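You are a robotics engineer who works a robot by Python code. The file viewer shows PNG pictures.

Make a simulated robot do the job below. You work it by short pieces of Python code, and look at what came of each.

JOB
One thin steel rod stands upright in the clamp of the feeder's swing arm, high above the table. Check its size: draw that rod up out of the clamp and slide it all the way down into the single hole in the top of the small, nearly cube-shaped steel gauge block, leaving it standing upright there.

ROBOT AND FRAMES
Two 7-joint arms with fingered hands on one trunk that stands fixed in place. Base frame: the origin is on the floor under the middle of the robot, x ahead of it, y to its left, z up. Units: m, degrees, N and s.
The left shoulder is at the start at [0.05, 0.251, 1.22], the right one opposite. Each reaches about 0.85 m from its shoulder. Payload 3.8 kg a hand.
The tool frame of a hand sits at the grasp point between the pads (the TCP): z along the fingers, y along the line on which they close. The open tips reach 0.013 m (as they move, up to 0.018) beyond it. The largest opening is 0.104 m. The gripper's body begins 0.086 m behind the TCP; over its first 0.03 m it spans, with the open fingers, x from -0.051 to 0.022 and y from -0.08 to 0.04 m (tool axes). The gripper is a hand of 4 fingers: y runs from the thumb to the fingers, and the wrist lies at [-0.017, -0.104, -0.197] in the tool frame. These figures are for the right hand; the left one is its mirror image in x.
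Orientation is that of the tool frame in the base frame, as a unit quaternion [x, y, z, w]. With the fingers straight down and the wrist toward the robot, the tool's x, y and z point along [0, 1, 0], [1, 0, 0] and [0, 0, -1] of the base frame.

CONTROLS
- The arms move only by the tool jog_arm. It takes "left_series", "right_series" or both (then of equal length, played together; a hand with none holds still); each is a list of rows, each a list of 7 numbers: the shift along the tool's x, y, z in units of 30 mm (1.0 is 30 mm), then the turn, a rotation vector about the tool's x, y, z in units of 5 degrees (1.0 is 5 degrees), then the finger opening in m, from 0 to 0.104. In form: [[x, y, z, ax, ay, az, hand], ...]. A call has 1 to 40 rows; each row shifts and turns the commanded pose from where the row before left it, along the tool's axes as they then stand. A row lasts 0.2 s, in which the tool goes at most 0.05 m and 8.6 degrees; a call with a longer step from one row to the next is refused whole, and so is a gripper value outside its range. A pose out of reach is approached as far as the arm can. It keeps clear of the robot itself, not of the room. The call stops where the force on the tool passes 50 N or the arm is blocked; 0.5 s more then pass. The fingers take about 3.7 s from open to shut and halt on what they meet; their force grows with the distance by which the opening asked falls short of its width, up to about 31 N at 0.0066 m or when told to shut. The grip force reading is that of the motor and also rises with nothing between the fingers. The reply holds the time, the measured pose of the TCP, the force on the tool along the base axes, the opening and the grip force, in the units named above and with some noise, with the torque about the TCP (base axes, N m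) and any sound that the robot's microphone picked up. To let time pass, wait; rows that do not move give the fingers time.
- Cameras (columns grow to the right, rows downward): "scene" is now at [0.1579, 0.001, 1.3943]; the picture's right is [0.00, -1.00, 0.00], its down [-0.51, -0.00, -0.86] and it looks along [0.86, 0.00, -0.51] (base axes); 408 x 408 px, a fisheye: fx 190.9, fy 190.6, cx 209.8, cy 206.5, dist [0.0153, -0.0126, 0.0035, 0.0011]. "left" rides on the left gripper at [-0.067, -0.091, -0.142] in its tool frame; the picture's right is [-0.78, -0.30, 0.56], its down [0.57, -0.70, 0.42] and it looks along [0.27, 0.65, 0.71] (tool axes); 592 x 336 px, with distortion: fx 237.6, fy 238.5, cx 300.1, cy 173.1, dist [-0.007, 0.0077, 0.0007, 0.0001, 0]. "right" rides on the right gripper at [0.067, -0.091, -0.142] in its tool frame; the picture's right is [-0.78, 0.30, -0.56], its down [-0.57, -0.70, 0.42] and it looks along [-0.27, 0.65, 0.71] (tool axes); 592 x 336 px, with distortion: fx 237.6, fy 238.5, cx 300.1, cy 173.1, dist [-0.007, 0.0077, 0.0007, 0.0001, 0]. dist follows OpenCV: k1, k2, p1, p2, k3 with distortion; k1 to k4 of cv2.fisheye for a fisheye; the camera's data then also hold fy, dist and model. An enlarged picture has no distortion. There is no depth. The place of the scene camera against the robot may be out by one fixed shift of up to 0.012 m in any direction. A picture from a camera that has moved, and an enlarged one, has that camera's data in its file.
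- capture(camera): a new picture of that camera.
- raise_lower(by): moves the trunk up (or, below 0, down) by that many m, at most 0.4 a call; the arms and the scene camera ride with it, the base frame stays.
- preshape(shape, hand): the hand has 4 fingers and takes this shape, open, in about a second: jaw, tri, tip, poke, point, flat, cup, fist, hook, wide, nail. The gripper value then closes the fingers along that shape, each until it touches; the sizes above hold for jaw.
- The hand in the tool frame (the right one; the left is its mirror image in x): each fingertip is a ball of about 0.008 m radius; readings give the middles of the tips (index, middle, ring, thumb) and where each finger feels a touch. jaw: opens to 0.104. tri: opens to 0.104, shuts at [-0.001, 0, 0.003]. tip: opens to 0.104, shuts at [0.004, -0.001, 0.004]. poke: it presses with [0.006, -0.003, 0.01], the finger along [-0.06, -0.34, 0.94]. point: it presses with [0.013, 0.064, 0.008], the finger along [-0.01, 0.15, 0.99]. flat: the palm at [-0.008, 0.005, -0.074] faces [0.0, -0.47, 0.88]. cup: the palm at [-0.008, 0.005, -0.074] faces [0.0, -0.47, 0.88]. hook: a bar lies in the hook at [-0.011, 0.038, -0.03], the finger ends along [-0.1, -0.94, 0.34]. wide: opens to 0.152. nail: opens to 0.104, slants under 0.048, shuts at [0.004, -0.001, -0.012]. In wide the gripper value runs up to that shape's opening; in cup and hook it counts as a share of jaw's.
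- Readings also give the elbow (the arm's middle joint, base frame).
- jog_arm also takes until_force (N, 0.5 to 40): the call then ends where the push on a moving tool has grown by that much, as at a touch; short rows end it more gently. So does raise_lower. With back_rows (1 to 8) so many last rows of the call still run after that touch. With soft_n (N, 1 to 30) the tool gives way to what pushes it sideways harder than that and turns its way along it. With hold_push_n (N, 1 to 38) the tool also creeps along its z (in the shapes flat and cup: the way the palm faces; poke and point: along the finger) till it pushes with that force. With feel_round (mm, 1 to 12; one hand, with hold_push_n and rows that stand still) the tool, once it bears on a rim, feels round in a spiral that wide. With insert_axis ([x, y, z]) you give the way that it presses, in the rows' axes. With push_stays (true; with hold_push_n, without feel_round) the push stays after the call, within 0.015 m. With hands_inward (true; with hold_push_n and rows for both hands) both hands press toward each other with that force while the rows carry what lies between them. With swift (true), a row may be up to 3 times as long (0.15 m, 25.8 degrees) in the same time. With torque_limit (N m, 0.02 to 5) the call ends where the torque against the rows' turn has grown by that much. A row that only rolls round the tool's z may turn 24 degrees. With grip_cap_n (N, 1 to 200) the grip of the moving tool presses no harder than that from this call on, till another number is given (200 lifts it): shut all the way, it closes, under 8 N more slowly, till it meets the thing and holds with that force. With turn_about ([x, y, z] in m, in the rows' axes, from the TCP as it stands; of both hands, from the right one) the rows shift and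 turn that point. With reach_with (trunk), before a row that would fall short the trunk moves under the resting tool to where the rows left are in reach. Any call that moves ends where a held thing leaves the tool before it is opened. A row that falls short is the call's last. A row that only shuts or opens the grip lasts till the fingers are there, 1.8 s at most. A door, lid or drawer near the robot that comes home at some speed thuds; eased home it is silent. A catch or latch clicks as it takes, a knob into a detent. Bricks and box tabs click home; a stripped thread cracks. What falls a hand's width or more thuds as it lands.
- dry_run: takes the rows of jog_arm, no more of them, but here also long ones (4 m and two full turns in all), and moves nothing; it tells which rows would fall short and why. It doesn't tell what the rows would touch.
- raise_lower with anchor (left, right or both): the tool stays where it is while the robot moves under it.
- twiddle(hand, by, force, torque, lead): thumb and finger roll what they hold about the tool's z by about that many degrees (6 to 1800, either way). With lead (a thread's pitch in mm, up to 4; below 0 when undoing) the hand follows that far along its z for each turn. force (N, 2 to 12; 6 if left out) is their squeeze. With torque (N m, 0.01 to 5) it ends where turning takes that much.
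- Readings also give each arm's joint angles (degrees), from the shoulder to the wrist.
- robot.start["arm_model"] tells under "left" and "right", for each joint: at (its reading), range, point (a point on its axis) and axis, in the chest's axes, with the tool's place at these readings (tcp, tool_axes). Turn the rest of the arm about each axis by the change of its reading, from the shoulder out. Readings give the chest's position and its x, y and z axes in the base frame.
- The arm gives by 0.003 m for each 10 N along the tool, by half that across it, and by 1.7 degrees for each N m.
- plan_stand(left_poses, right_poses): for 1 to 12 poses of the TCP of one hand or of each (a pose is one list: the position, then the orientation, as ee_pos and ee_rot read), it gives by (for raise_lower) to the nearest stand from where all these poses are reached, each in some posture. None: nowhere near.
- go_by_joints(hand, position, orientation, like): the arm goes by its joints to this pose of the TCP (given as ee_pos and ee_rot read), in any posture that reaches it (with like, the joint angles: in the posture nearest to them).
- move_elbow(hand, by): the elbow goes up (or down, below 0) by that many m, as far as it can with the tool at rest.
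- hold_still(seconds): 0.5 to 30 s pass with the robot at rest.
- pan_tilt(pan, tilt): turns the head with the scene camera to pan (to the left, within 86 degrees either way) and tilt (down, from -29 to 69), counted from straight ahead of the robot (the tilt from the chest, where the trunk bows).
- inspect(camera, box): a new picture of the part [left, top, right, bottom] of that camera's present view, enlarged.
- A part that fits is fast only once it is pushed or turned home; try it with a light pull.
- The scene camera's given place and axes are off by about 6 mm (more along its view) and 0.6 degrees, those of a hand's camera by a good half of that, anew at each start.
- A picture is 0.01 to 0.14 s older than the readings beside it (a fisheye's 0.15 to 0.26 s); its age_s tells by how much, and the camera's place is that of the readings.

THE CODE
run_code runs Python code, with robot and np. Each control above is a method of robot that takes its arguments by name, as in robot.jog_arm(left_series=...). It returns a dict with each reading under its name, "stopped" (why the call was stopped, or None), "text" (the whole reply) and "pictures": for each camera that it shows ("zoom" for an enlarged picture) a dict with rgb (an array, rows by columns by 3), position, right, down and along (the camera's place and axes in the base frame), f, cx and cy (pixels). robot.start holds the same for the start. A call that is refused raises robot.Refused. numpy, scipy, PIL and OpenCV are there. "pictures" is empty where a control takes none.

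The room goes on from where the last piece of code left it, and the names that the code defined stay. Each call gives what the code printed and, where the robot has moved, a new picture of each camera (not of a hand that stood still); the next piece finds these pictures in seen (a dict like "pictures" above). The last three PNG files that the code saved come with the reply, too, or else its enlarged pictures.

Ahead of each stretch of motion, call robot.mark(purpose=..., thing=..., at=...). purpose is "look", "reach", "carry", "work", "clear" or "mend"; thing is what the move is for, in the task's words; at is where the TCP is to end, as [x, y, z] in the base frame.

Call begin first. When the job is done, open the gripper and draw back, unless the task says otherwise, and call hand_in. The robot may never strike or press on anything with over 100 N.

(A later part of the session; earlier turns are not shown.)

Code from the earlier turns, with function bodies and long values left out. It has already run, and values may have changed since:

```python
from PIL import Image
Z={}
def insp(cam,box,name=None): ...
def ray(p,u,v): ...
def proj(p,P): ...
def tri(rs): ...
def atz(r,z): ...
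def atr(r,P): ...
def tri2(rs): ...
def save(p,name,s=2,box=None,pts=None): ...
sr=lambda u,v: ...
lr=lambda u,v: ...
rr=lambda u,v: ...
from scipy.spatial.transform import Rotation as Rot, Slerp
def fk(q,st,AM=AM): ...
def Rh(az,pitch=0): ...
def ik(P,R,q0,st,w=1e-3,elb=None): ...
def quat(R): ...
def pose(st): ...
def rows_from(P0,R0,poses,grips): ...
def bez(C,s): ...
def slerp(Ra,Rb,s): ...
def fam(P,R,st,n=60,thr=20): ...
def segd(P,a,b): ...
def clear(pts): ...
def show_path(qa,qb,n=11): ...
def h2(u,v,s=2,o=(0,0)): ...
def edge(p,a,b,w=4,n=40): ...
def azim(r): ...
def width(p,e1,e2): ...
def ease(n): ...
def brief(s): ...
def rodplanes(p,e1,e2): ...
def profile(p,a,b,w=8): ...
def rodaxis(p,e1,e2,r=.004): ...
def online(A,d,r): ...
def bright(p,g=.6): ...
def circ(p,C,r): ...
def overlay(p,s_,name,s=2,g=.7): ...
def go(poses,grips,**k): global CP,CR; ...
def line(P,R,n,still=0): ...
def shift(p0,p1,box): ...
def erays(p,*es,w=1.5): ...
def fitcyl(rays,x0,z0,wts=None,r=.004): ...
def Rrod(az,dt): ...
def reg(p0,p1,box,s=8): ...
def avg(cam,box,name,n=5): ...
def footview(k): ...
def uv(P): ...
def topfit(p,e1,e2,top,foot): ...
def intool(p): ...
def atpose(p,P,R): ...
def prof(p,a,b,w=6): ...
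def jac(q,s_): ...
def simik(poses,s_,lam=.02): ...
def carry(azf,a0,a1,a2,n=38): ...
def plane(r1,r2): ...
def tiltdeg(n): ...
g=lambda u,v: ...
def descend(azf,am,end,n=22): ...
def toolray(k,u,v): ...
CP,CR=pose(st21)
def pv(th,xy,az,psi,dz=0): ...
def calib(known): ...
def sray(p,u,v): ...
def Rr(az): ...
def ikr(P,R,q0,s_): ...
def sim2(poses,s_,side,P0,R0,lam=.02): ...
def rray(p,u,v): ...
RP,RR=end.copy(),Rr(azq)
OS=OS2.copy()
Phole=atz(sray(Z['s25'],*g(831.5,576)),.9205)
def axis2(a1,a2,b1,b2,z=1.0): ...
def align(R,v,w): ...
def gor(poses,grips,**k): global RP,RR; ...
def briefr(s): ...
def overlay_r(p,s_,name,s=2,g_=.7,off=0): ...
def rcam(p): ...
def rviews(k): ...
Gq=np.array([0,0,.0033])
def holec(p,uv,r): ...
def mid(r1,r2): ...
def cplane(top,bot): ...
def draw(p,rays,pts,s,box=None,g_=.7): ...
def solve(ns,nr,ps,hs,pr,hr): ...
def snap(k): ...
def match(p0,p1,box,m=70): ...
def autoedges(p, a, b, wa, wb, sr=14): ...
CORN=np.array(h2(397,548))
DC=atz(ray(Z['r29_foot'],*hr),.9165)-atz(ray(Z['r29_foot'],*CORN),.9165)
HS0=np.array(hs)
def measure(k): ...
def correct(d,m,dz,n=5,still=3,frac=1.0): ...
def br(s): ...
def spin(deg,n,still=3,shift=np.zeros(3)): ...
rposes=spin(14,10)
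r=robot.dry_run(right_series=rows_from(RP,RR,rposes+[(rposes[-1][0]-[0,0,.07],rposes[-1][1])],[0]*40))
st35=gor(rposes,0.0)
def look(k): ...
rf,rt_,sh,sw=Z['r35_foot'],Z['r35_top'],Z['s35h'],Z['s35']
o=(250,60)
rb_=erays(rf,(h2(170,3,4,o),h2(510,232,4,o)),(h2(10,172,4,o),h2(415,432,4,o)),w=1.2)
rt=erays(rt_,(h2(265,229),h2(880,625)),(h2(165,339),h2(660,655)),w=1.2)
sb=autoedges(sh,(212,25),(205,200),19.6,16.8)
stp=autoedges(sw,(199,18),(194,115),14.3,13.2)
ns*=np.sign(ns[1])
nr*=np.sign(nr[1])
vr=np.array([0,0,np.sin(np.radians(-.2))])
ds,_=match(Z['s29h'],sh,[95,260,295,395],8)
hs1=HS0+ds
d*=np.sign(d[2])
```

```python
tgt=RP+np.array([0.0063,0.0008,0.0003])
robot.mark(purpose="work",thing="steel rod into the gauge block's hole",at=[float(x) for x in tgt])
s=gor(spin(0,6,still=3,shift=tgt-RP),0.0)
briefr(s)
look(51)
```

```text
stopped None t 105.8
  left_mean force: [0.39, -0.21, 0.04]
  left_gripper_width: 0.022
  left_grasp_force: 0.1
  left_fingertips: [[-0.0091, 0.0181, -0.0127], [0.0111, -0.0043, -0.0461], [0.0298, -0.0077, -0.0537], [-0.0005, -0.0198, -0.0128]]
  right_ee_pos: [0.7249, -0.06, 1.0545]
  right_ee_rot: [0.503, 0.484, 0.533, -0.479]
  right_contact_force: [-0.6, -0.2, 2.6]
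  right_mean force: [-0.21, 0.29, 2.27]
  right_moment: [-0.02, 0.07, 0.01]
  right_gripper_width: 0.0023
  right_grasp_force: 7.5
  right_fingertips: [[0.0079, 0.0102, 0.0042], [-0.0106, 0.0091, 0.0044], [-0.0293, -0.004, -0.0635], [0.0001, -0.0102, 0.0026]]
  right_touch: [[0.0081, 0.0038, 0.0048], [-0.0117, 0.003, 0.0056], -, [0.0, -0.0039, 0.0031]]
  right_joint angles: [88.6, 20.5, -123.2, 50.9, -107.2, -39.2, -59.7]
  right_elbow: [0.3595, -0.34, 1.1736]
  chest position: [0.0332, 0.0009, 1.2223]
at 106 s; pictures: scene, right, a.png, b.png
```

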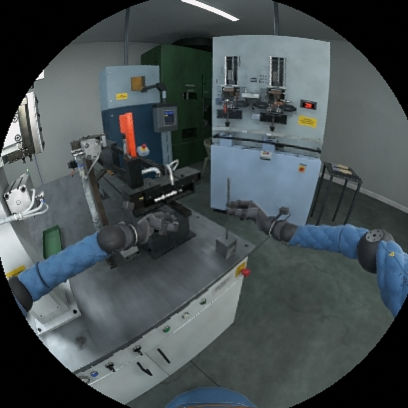

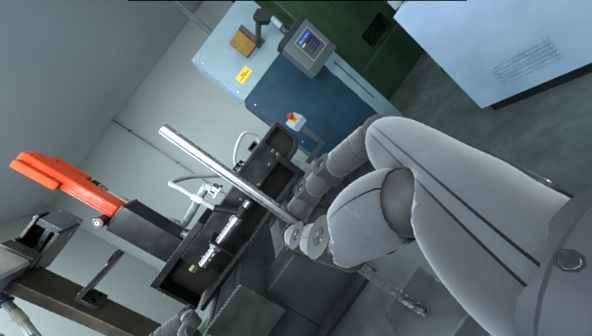

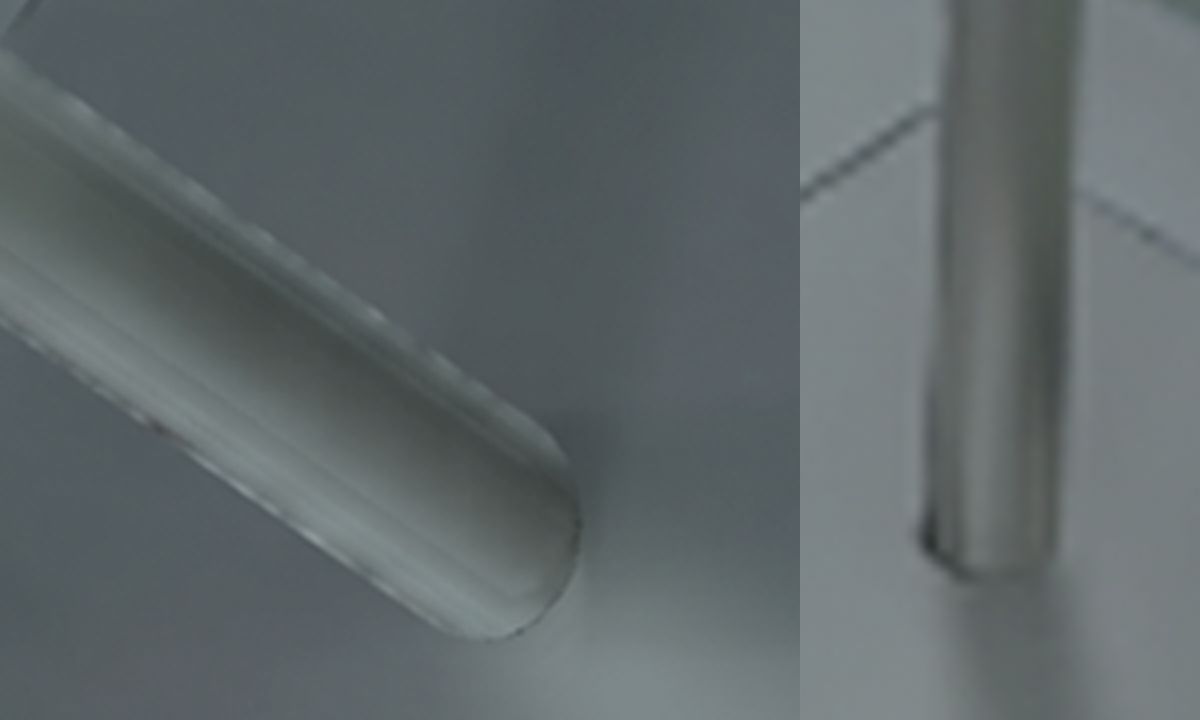

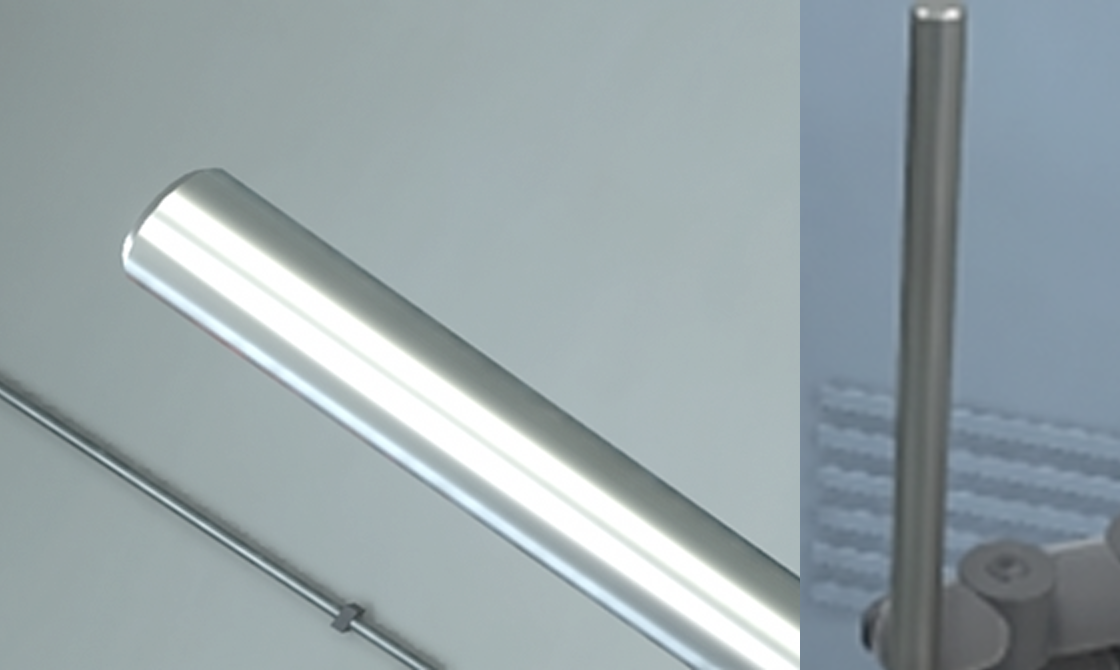

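```python
ps=spin(-13,8,still=3,shift=np.array([-0.0005,0,0.0002]))
robot.mark(purpose="work",thing="steel rod into the gauge block's hole",at=[float(x) for x in ps[-1][0]])
s=gor(ps,0.0)
briefr(s)
look(52)
```

```text
stopped None t 108.1
  left_mean force: [0.41, -0.39, 0.21]
  left_gripper_width: 0.022
  left_grasp_force: 0.0
  left_fingertips: [[-0.0091, 0.0181, -0.0127], [0.0111, -0.0043, -0.0461], [0.0298, -0.0077, -0.0537], [-0.0005, -0.0198, -0.0128]]
  right_ee_pos: [0.7222, -0.0593, 1.0535]
  right_ee_rot: [0.553, 0.425, 0.582, -0.418]
  right_contact_force: [-0.2, -0.5, 3.0]
  right_mean force: [-0.26, 0.43, 2.77]
  right_moment: [0.02, -0.02, 0.03]
  right_gripper_width: 0.0041
  right_grasp_force: 6.5
  right_fingertips: [[0.0079, 0.0102, 0.0042], [-0.0107, 0.0096, 0.0045], [-0.0293, -0.004, -0.0635], [0.0001, -0.0102, 0.0026]]
  right_touch: [[0.0084, 0.0046, 0.0044], [-0.0106, 0.0029, 0.0027], -, [0.0001, -0.0038, 0.003]]
  right_joint angles: [82.7, 27.7, -106.1, 67.3, -79.9, -26.9, -101.4]
  right_elbow: [0.3391, -0.3761, 1.1513]
  chest position: [0.0343, 0.0003, 1.2215]
at 108 s; pictures: scene, right, a.png, b.png
```

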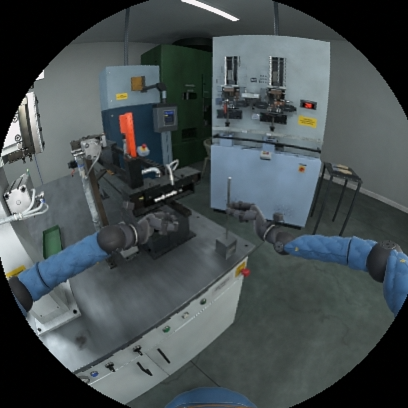

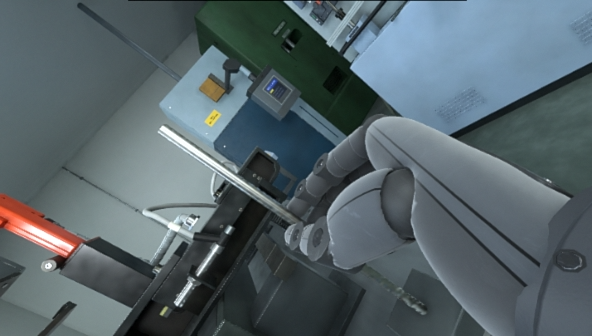

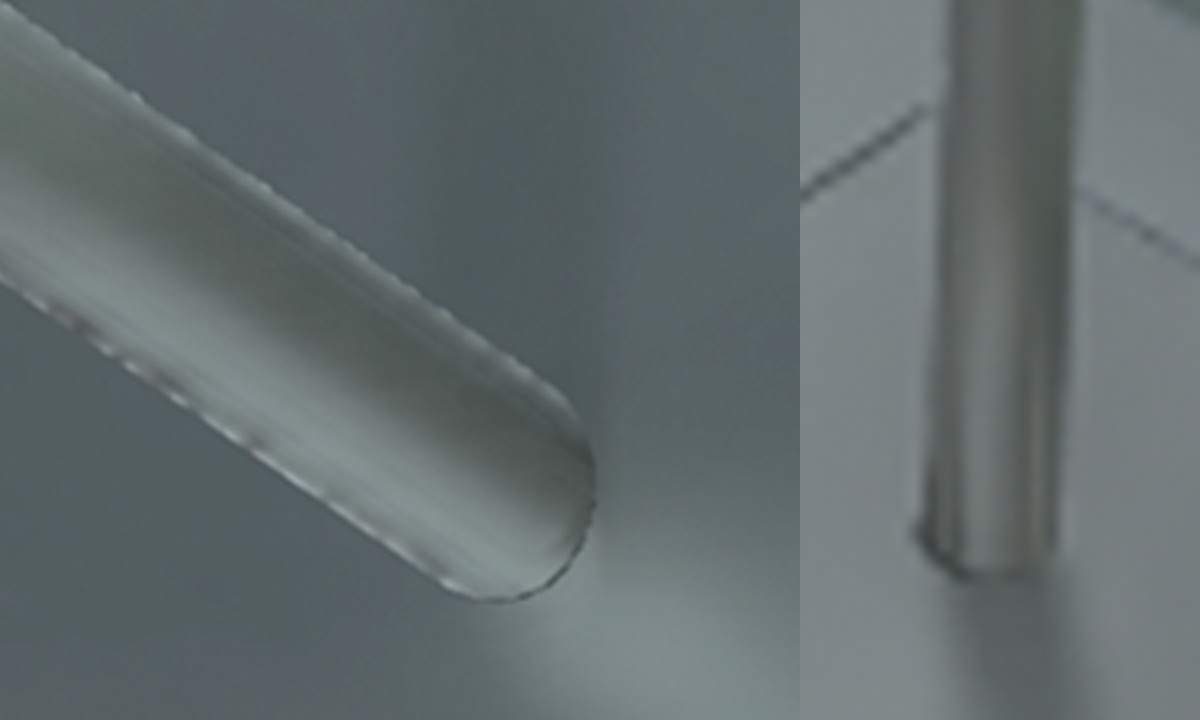

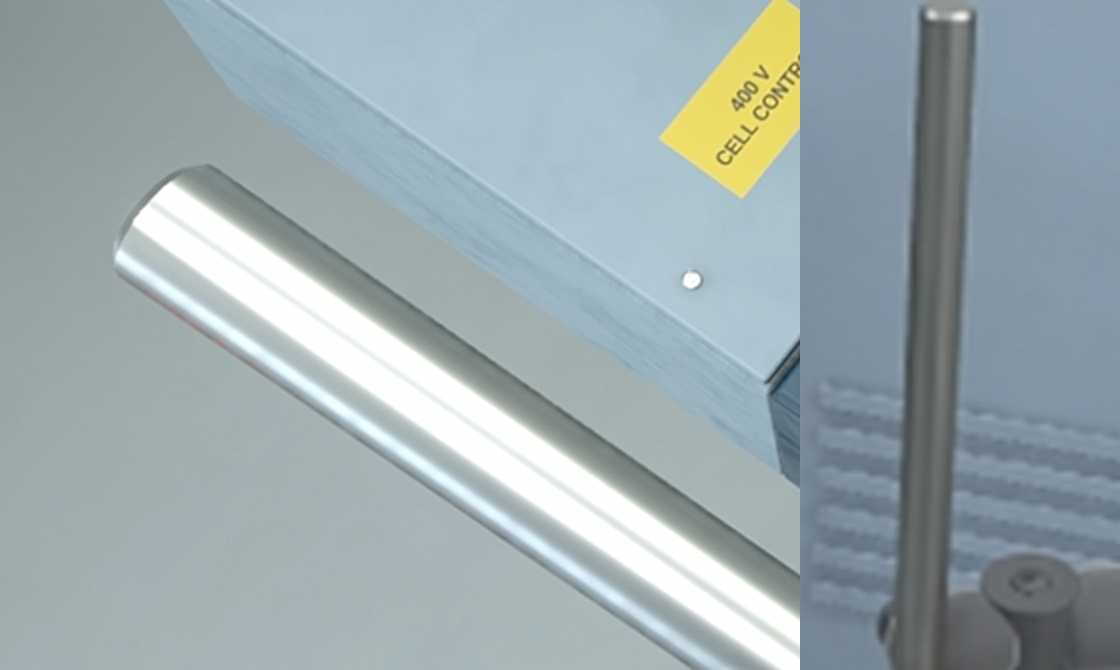

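```python
print([k for k in Z.keys()][-50:])
print(HS0,CORN,DC)
Image.fromarray(np.hstack([draw(Z[k],[],[],10,[180,195,220,235]) for k in ('s29h','s50h','s51h','s52h')])).save('c.png')
```

```text
['r27', 's27', 'r27_top', 'r28_top', 'r28_foot', 's28', 'r28', 'r29_top', 'r29_foot', 's29', 's29h', 's29t', 'r29v', 'r30_foot', 'r30_top', 's30h', 's30', 'r31_foot', 'r31_top', 's31h', 's31', 'r32_foot', 'r32_top', 's32h', 's32', 'r33_foot', 'r33_top', 's33h', 's33', 'r34_foot', 'r34_top', 's34h', 's34', 'r35_foot', 'r35_top', 's35h', 's35', 'r35v', 'r50_foot', 'r50_top', 's50h', 's50', 'r51_foot', 'r51_top', 's51h', 's51', 'r52_foot', 'r52_top', 's52h', 's52']
[197.4873 216.1886] [198.25 273.75] [ 0.0004 -0.0405  0.    ]
at 108 s; pictures: c.png
```

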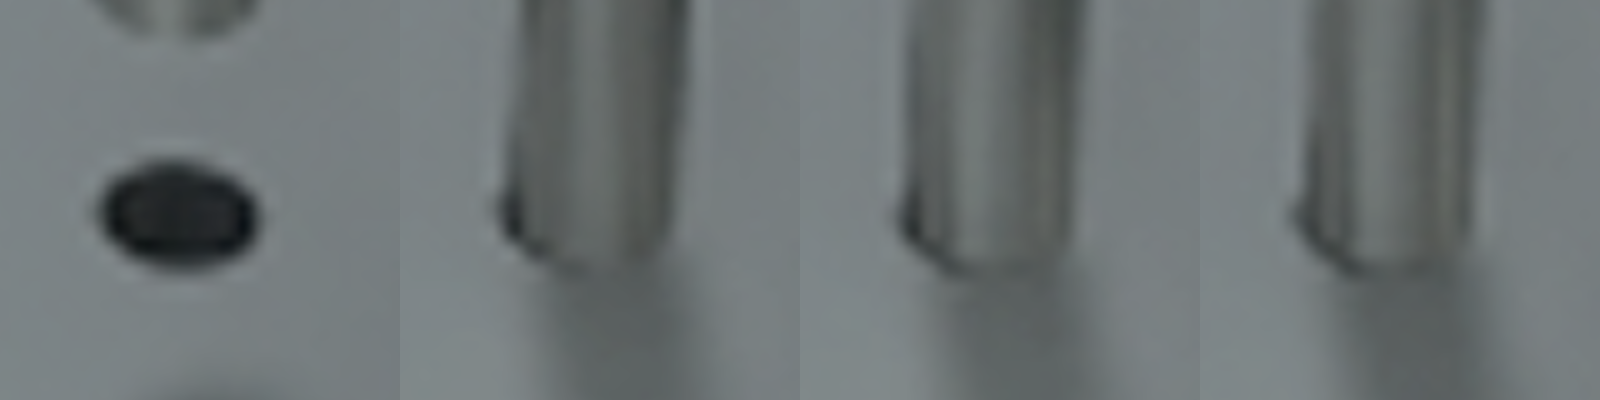

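```python
def measure2(k,fy=(122,164),ty=(115,283),sx=(197,191),show=True):
    rf,rt_,sh,sw=Z['r%s_foot'%k],Z['r%s_top'%k],Z['s%sh'%k],Z['s%s'%k]
    dc,q1=match(Z['r29_foot'],rf,[180,245,230,300]);hr=proj(rf,[atz(ray(rf,*(CORN+dc)),.9165)+DC])[0]
    ds,q2=match(Z['s29h'],sh,[95,260,295,395],8);hs=HS0+ds
    sb=autoedges(sh,(211,25),(200,200),19.6,16.8);stp=autoedges(sw,(sx[0],12),(sx[1],115),14.3,13.2)
    rb_=autoedges(rf,(290,fy[0]),(350,fy[1]),57,53.5,10);rt=autoedges(rt_,(150,ty[0]+7),(380,ty[1]),75,71,12)
    ns=cplane(stp,sb);nr=cplane(rt,rb_);ns*=np.sign(ns[1]);nr*=np.sign(nr[1]);print(q1,q2,ds)
    if show:
        Image.fromarray(np.hstack([draw(rf,rb_,[hr],4,[250,60,450,240]),draw(sh,sb,[hs],8,[175,150,225,240])])).save('a.png')
        Image.fromarray(np.hstack([draw(rt_,rt,[],2)[:,100:900],draw(sw,stp,[],4,[160,0,240,168])[:670]])).save('b.png')
    return solve(ns,nr,sh,hs,rf,hr)+(hs,hr)
o=measure2(52)
print(Z['r52_foot']['position'], Z['r52_foot']['position']-Phole)
p=avg('right',[395,290,451,322],'r52z',5)
print(p['rgb'].shape,p['f'])
save(p,'c.png',2)
```

```text
0.9329145 0.98341256 [-0.0625  0.4375]
dir [0.0238 0.0103 0.9997] tilt 1.49 hole minus axis (mm) [0.5658 0.3901]
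[ 0.592  -0.1721  1.1138] [-0.1284 -0.115   0.1933]
(335, 592, 3) 2494.4
at 108 s; pictures: a.png, b.png, c.png
```

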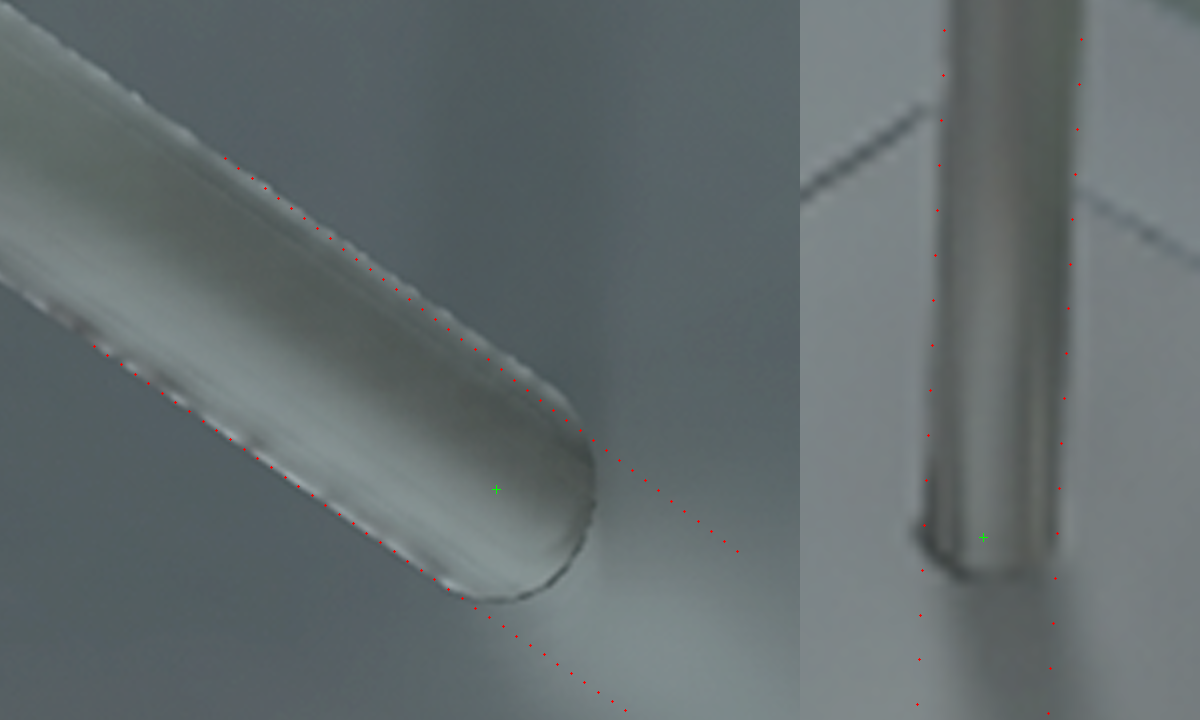

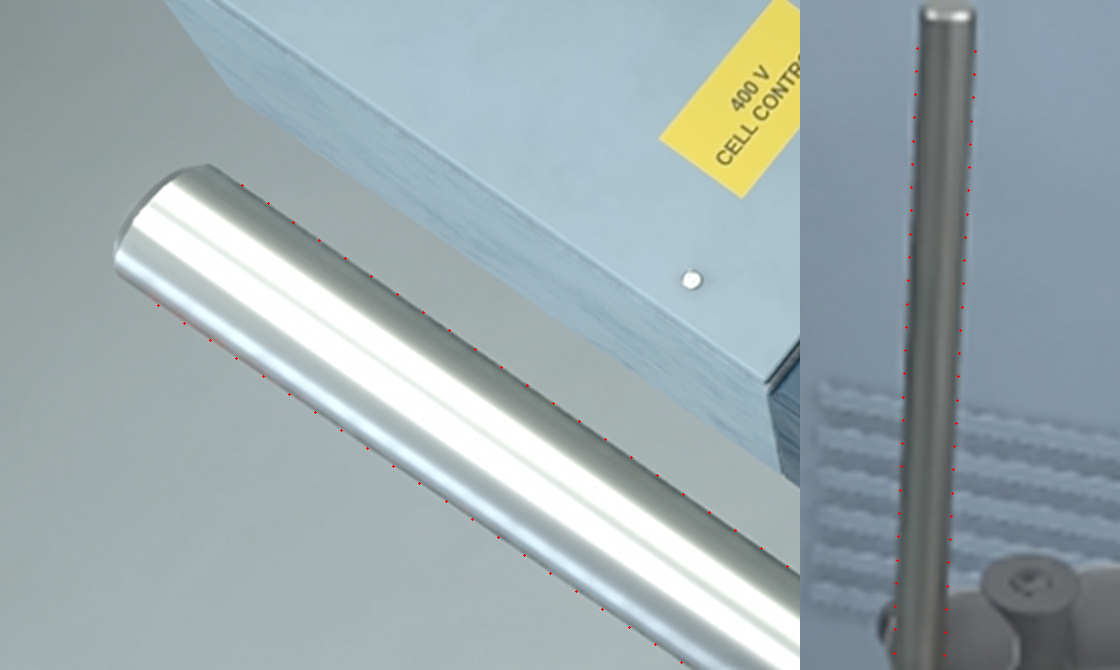

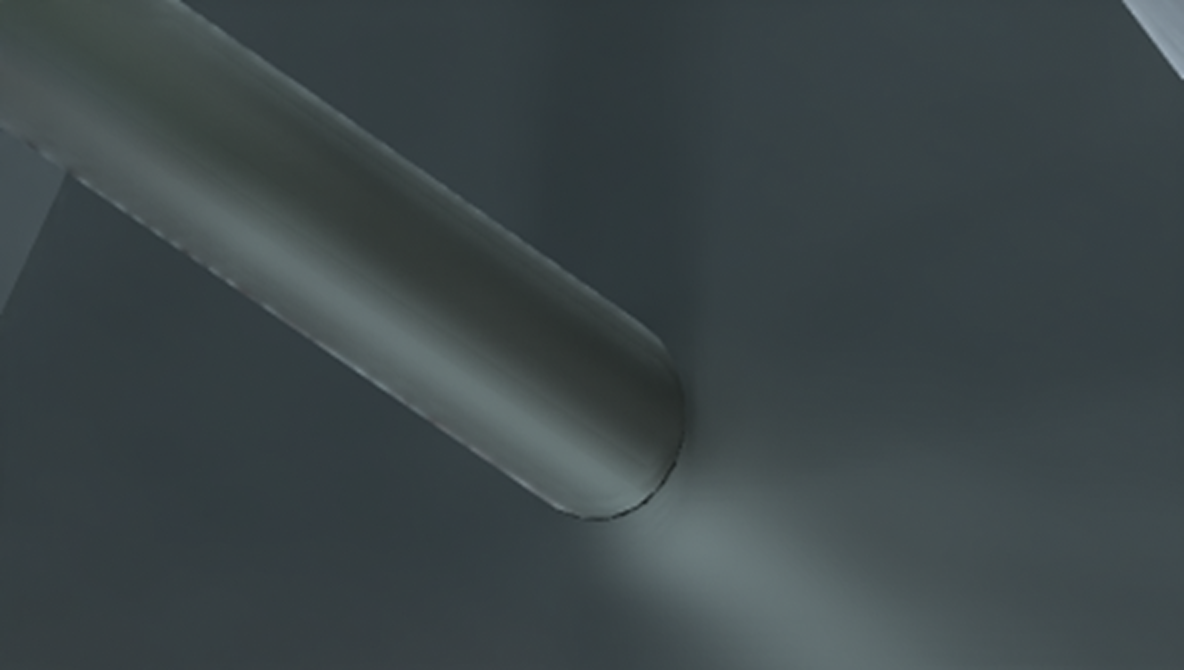

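```python
def RC(p): return np.array([p['right'],p['down'],p['along']]).T
Rm=Rot.from_quat(s['right_ee_rot']).as_matrix()
R52=RC(Z['r52_foot'])
Ct=Rm.T@R52
for k in (30,31,32,33,34):
    try:
        o_=measure(k); Rk=RC(Z['r%d_foot'%k])
        print(k,'in tool',Ct@Rk.T@o_[0],'would be now',R52@Rk.T@o_[0])
    except Exception as e: print(k,e)
o=measure2(52,show=False); print('now in tool',Rm.T@o[0])
print(RP,s['right_ee_pos']);print(RR);print(Rm)
import os
for f in ('a.png','b.png'): os.remove(f)
Image.fromarray(np.vstack([np.hstack([bright(Z['r%d_top'%k],.7) for k in (29,30,52)]),np.hstack([bright(Z['r%d_foot'%k],.7) for k in (29,30,52)])])).save('c.png')
```

```text
0.96278775 0.9957434 [-0.0625  0.1875]
dir [0.0255 0.0182 0.9995] tilt 1.8 hole minus axis (mm) [3.4011 3.1632]
30 in tool [0.999  0.0316 0.0284] would be now [-0.0003  0.0016  0.9999]
0.9585997 0.99713105 [ 0.1875 -0.0625]
dir [0.0241 0.0151 0.9996] tilt 1.63 hole minus axis (mm) [2.8505 2.0742]
31 in tool [0.9992 0.0312 0.0252] would be now [-0.0017 -0.0014  1.    ]
0.95780283 0.99899715 [ 0.0625 -0.0625]
dir [-0.0284 -0.0107  0.9995] tilt 1.74 hole minus axis (mm) [-3.3691 -1.9317]
32 in tool [0.9998 0.0118 0.0077] would be now [-0.0253 -0.0126  0.9995]
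0.9282932 0.99592066 [ 0.1875 -0.4375]
dir [-0.0232 -0.0096  0.9997] tilt 1.44 hole minus axis (mm) [0.2042 0.9276]
33 in tool [0.9997 0.0143 0.012 ] would be now [-0.0216 -0.0092  0.9996]
0.9399809 0.9966293 [ 0.1875 -0.4375]
dir [0.0107 0.0081 0.9999] tilt 0.77 hole minus axis (mm) [6.6029 0.1173]
34 in tool [0.9984 0.0413 0.0387] would be now [0.0119 0.0086 0.9999]
0.9329145 0.98341256 [-0.0625  0.4375]
dir [0.0238 0.0103 0.9997] tilt 1.49 hole minus axis (mm) [0.5658 0.3901]
now in tool [0.9977 0.0521 0.0438]
[ 0.7222 -0.0593  1.0535] [0.7222, -0.0593, 1.0535]
[[-0.0432  0.9555  0.2918]
 [-0.0181 -0.2927  0.956 ]
 [ 0.9989  0.036   0.03  ]]
[[-0.0388  0.9567  0.2884]
 [-0.0165 -0.2892  0.9571]
 [ 0.9991  0.0324  0.027 ]]
at 108 s; pictures: c.png
```

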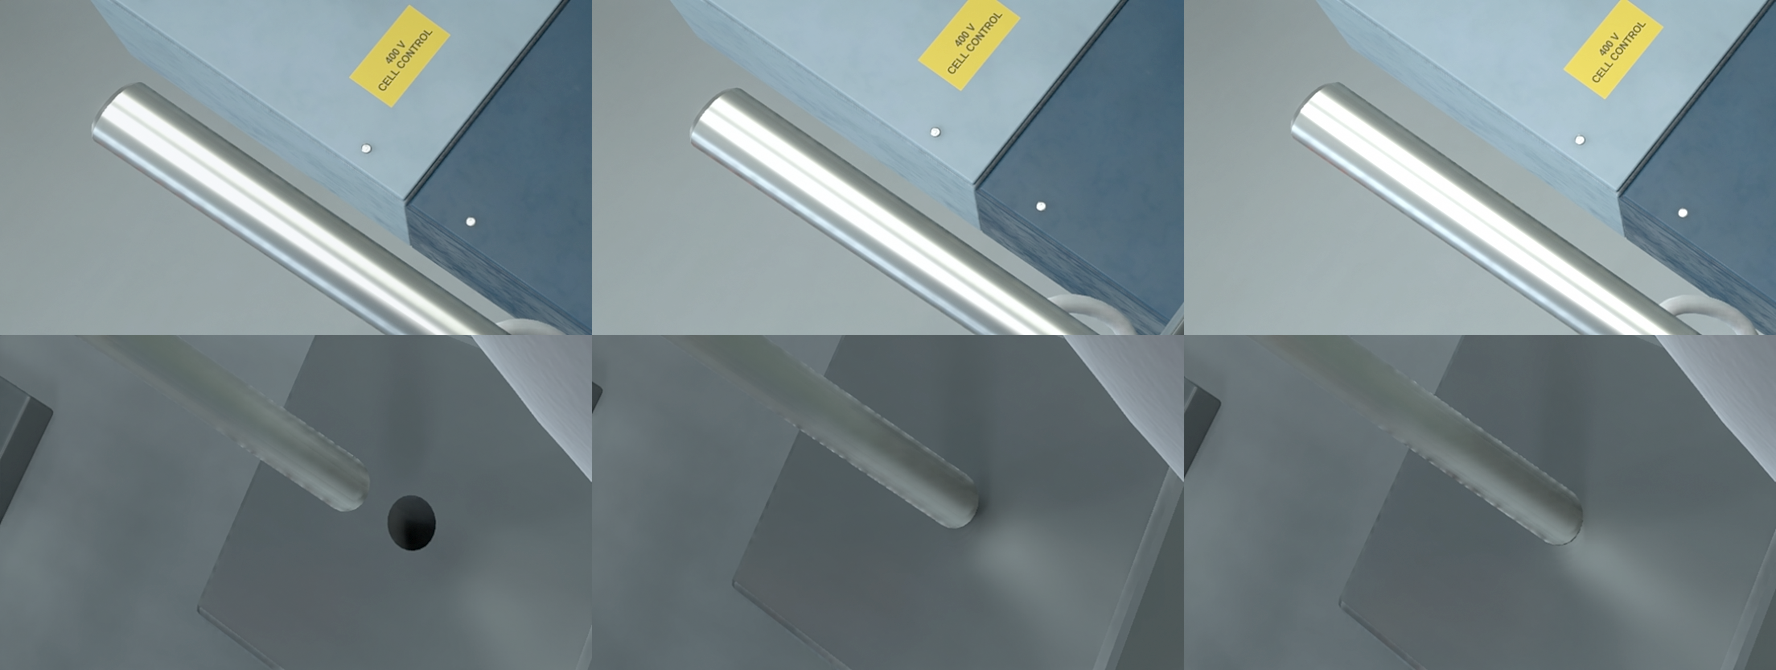

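```python
def U(x,y): return np.array([x,y,np.sqrt(1-x*x-y*y)])
def lean(d0,d1,f0,f1,up,n,still=3,L=.135):
    c=RP+RR@Gq;F=c-L*d0;rv=np.cross(f0,f1);rv=rv/max(np.linalg.norm(rv),1e-9)*np.arccos(np.clip(f0@f1,-1,1));o=[]
    for t in ease(n):
        d=d0*(1-t)+d1*t;d/=np.linalg.norm(d);R=Rot.from_rotvec(rv*t).as_matrix()@RR
        o.append((F+(L+up*t)*d-R@Gq,R))
    return o+[o[-1]]*still
ps=lean(U(.024,.010),U(.02,.125),U(-.025,-.012),U(0,.07),.0012,7,4)
print(ps[-1][0]-RP)
robot.mark(purpose="work",thing="steel rod into the gauge block's hole",at=[float(x) for x in ps[-1][0]])
s=gor(ps,0.0)
briefr(s)
look(53)
Image.fromarray(np.hstack([draw(Z[k],[],[],10,[180,195,220,235]) for k in ('s29h','s51h','s52h','s53h')])).save('c.png')
```

```text
[-0.0005  0.0157  0.0004]
stopped None t 110.4
  left_mean force: [-0.05, 0.15, -0.05]
  left_gripper_width: 0.022
  left_grasp_force: 0.2
  left_fingertips: [[-0.0091, 0.0181, -0.0127], [0.0111, -0.0043, -0.0461], [0.0298, -0.0077, -0.0537], [-0.0005, -0.0198, -0.0128]]
  right_ee_pos: [0.7233, -0.0454, 1.054]
  right_ee_rot: [0.577, 0.442, 0.558, -0.401]
  right_contact_force: [-0.2, -0.5, -0.5]
  right_mean force: [0.11, -0.52, 0.25]
  right_moment: [-0.02, 0.02, 0.04]
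  right_gripper_width: 0.0042
  right_grasp_force: 6.8
  right_fingertips: [[0.0079, 0.0102, 0.0042], [-0.0107, 0.0096, 0.0045], [-0.0293, -0.004, -0.0635], [0.0001, -0.0095, 0.0024]]
  right_touch: [[0.0078, 0.0032, 0.0039], [-0.011, 0.0043, 0.0032], -, [0.0, -0.0037, 0.0031]]
  right_joint angles: [84.5, 27.1, -106.2, 69.5, -70.7, -22.4, -112.5]
  right_elbow: [0.3413, -0.3732, 1.1606]
  chest position: [0.0347, 0.0003, 1.2214]
at 110 s; pictures: scene, right, a.png, b.png, c.png
```

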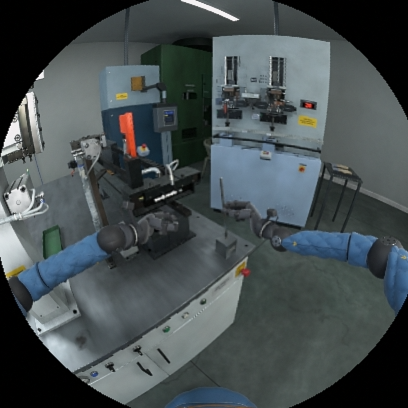

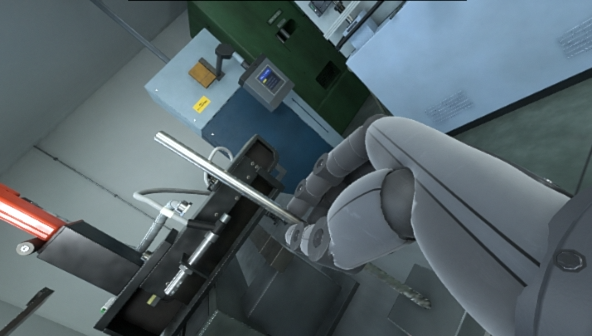

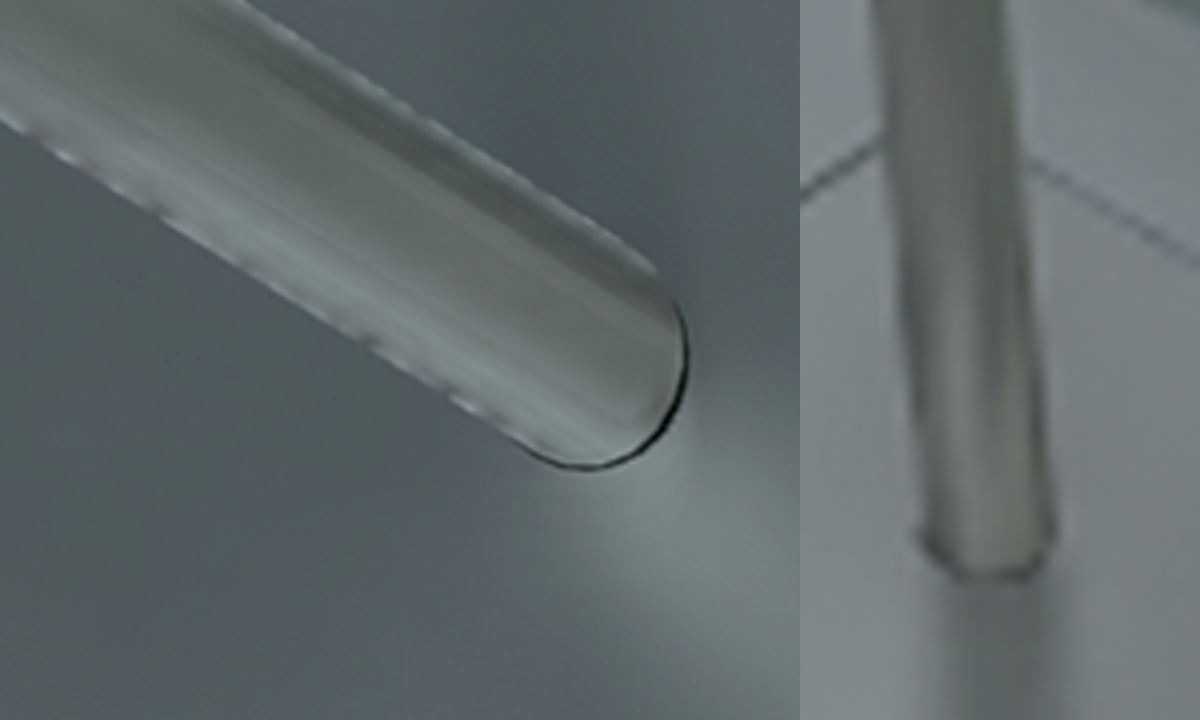

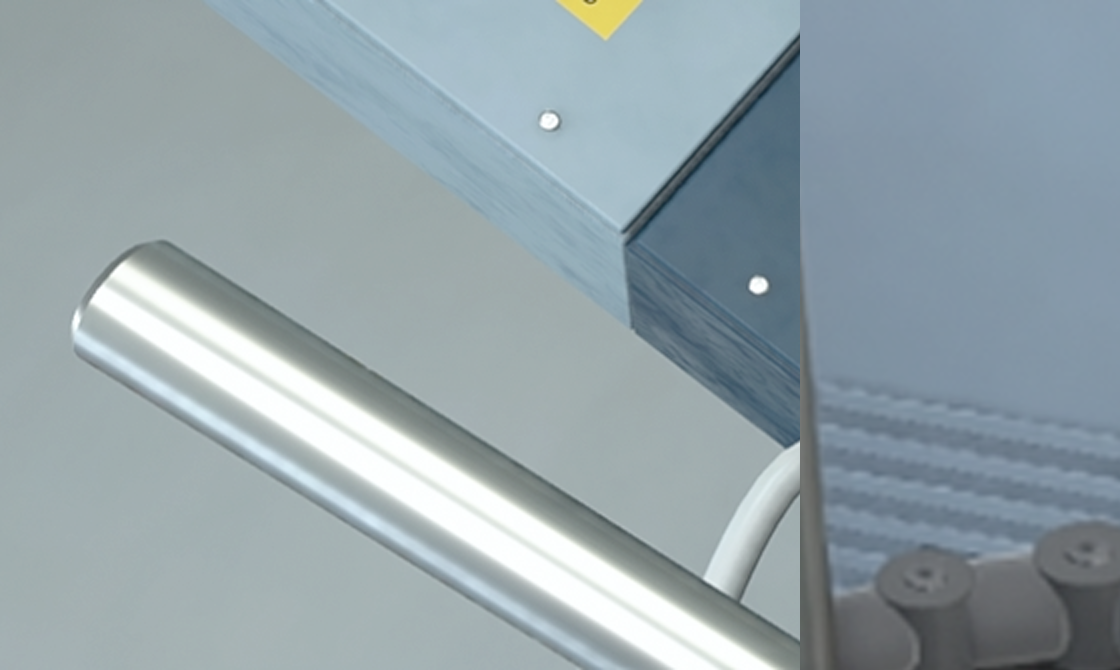

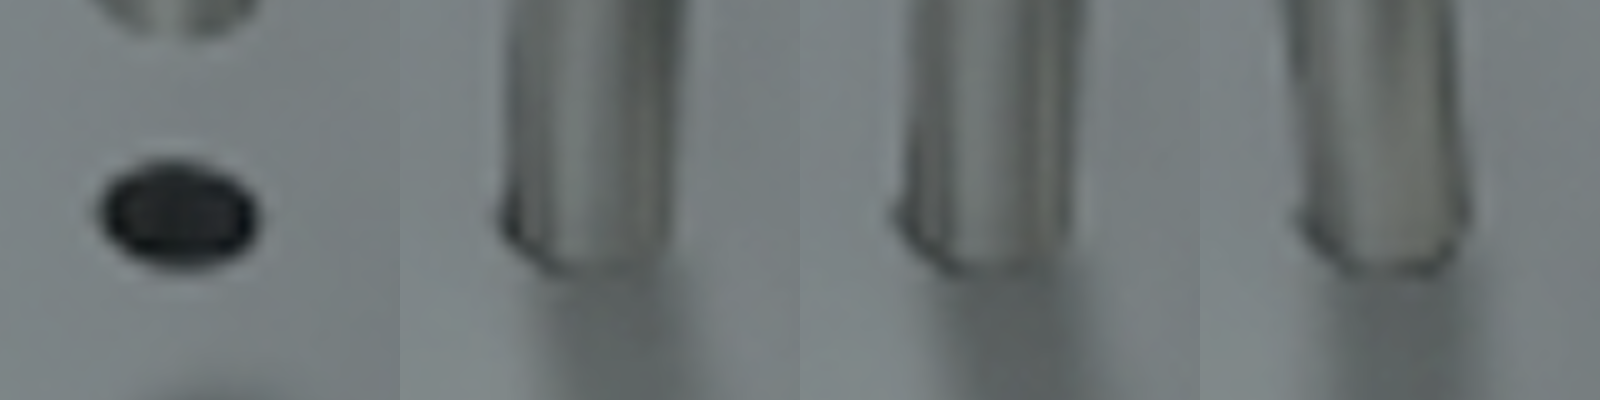

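```python
pl=robot.capture(camera='left')['pictures']['left']
print(pl['position'],pl['position']-Phole, proj(pl,[Phole]))
save(pl,'c.png',2)
print(CP,CR)
```

```text
[0.5397 0.1943 1.1727] [-0.1807  0.2514  0.2522] [[328.6879 262.4471]]
[0.6417 0.1082 1.0545] [[-0.3385  0.8807  0.3314]
 [ 0.1244  0.391  -0.912 ]
 [-0.9327 -0.2674 -0.2419]]
at 110 s; pictures: c.png
```

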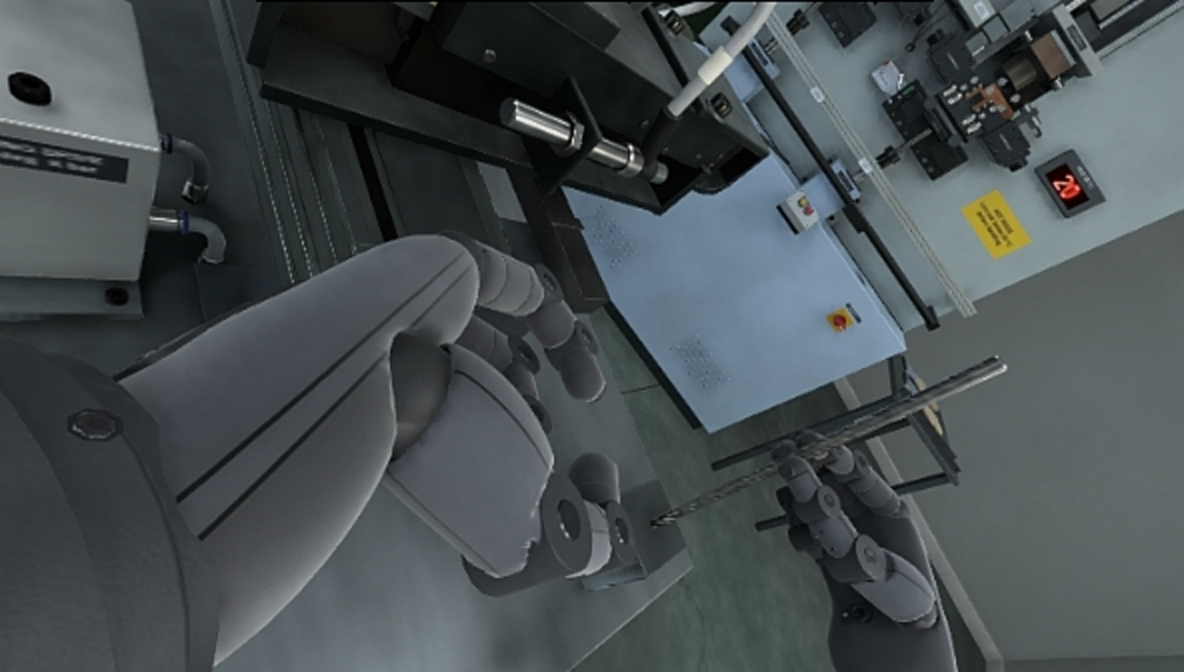

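```python
p=avg('left',[303,247,353,275],'l53',5)
save(p,'c.png',2)
p=avg('right',[400,289,450,317],'r53z',5)
Image.fromarray(np.vstack([draw(Z['l53'],[],[],4,[180,90,420,250]),draw(Z['r53z'],[],[],4,[180,90,420,250])])).save('c.png')
```

```text
at 110 s; pictures: c.png
```

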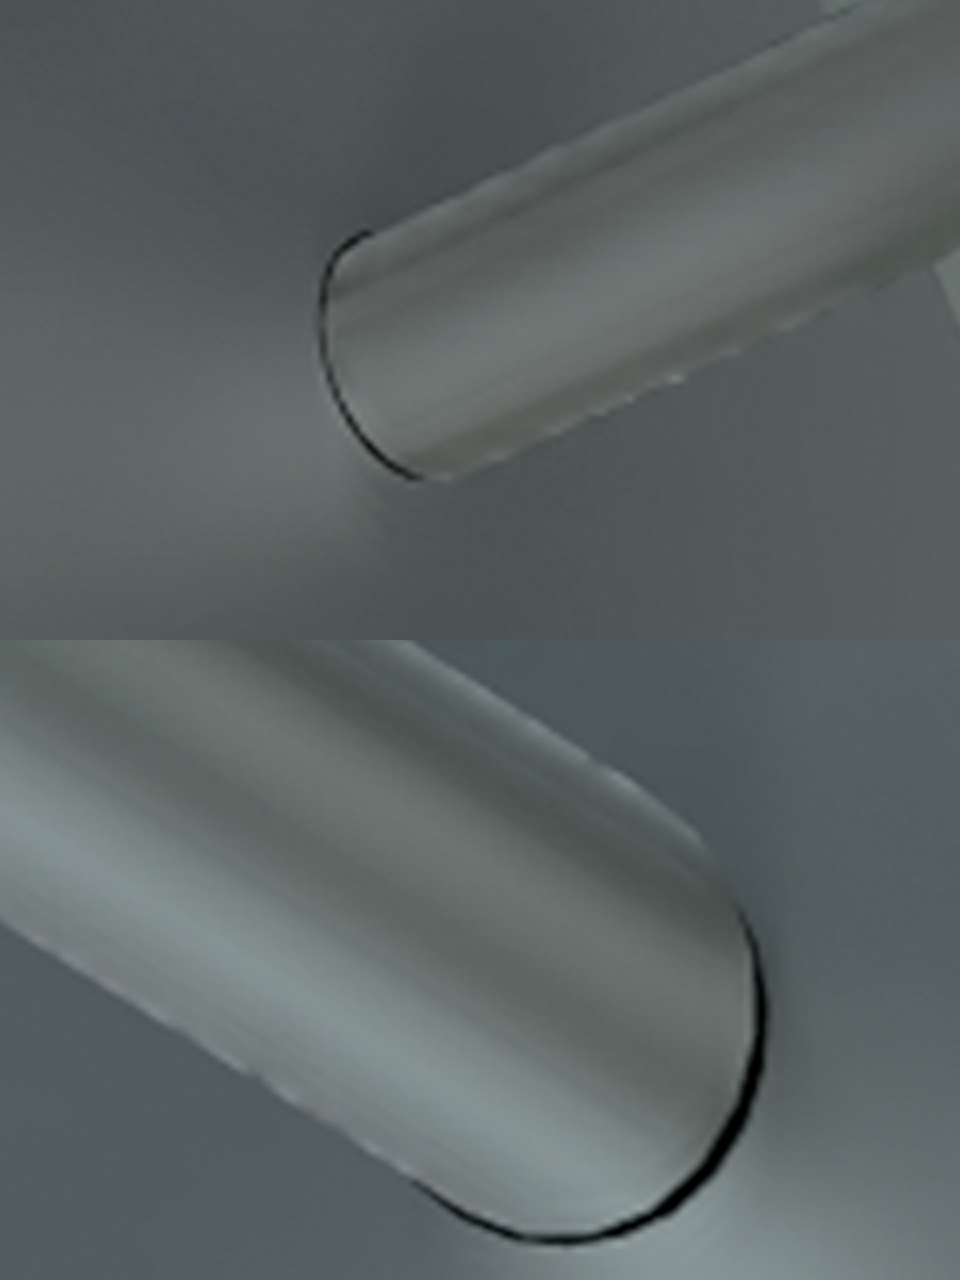

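```python
def look3(k,rb=[400,289,450,317]):
    avg('left',[303,247,353,275],'l%s'%k,4);avg('right',rb,'r%sz'%k,4)
    Image.fromarray(np.hstack([draw(Z['l%s'%k],[],[],4,[220,90,400,250]),draw(Z['r%sz'%k],[],[],3,[150,60,450,274])[:640]])).save('c.png')
ps=lean(U(.03,.115),U(.028,.135),U(0,.07),U(0,.075),.0005,4,4)
print(ps[-1][0]-RP)
robot.mark(purpose="work",thing="steel rod into the gauge block's hole",at=[float(x) for x in ps[-1][0]])
s=gor(ps,0.0)
briefr(s)
look3(54)
```

```text
[-0.0003  0.0028  0.0002]
stopped None t 112.1
  left_mean force: [-0.02, 0.25, -0.23]
  left_gripper_width: 0.022
  left_grasp_force: 0.1
  left_fingertips: [[-0.0091, 0.0181, -0.0127], [0.0111, -0.0043, -0.0461], [0.0298, -0.0077, -0.0537], [-0.0005, -0.0198, -0.0128]]
  right_ee_pos: [0.7226, -0.0415, 1.0545]
  right_ee_rot: [0.578, 0.445, 0.556, -0.399]
  right_contact_force: [-0.3, 0.2, -2.1]
  right_mean force: [0.14, -0.19, -0.64]
  right_moment: [0.0, 0.01, -0.01]
  right_gripper_width: 0.0041
  right_grasp_force: 6.8
  right_fingertips: [[0.0087, 0.0095, 0.0034], [-0.0107, 0.0096, 0.0045], [-0.0293, -0.004, -0.0635], [-0.0005, -0.0099, 0.0024]]
  right_touch: [[0.0082, 0.0043, 0.0037], [-0.0116, 0.0036, 0.0027], -, [0.0, -0.004, 0.0024]]
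  right_joint angles: [84.9, 26.9, -106.3, 69.8, -68.9, -22.1, -114.4]
  right_elbow: [0.3434, -0.3722, 1.1625]
  chest position: [0.0348, 0.0004, 1.2214]
at 112 s; pictures: scene, right, c.png
```

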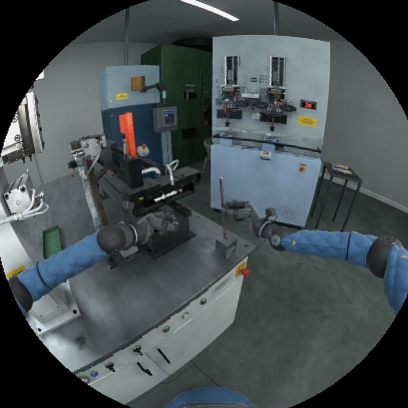

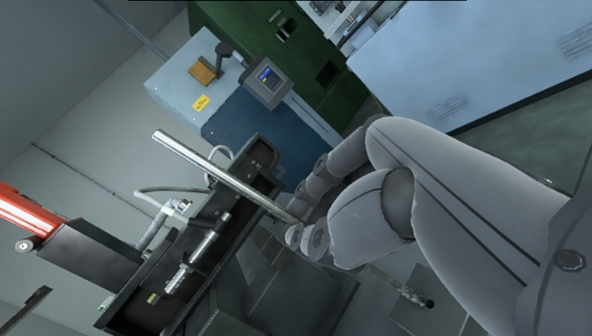

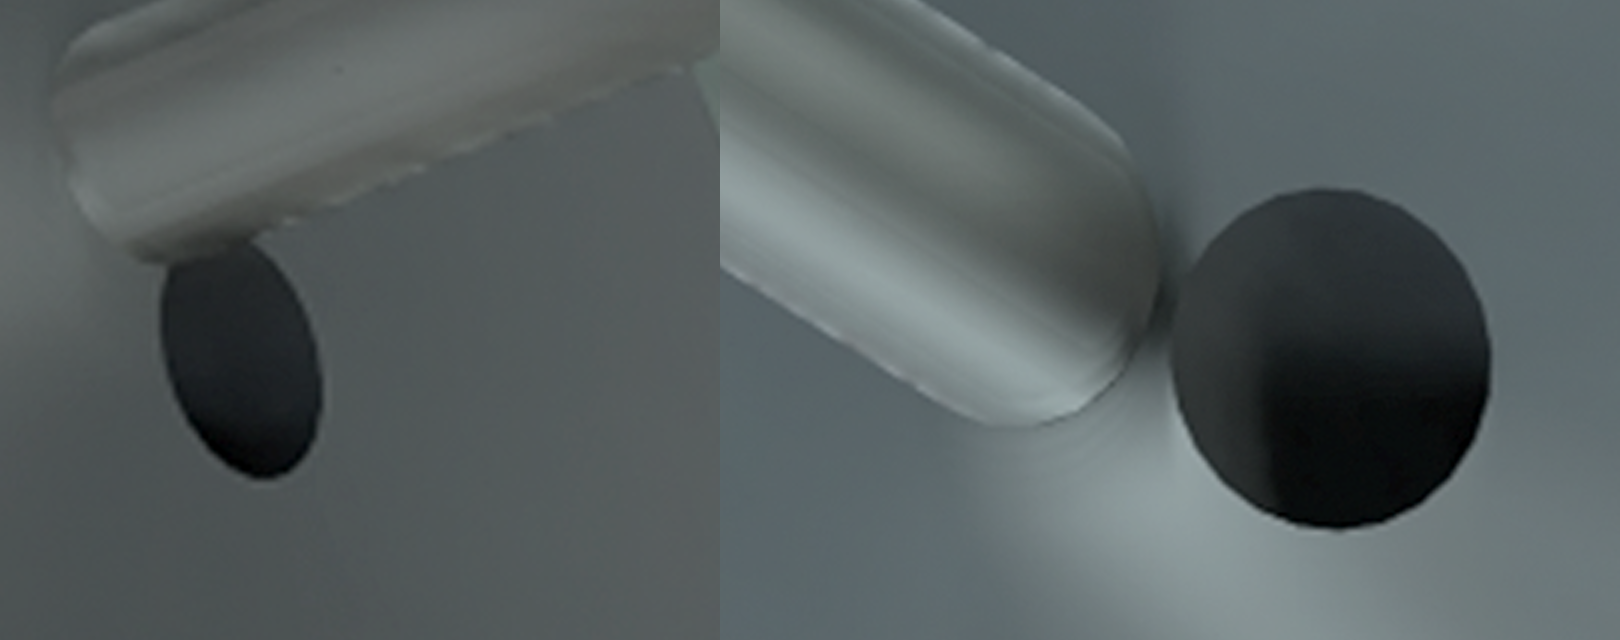

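```python
print(vr,OS)
avg('scene',[120,150,280,310],'s54w',2)
save(Z['s54w'],'a.png',3)
avg('left',[455,170,515,204],'l54t',2);avg('right',[140,110,240,167],'r54_top',2)
Image.fromarray(np.vstack([np.hstack([bright(Z['l54'],.7),bright(Z['l54t'],.7)]),np.hstack([bright(Z['r54z'],.7),bright(Z['r54_top'],.7)])])).save('b.png')
print([Z[k]['rgb'].shape for k in ('l54','l54t','r54z','r54_top')])
```

```text
[ 0.      0.     -0.0035] [-0.0001  0.0069  0.0074]
[(335, 592, 3), (335, 592, 3), (335, 592, 3), (335, 592, 3)]
at 112 s; pictures: a.png, b.png
```

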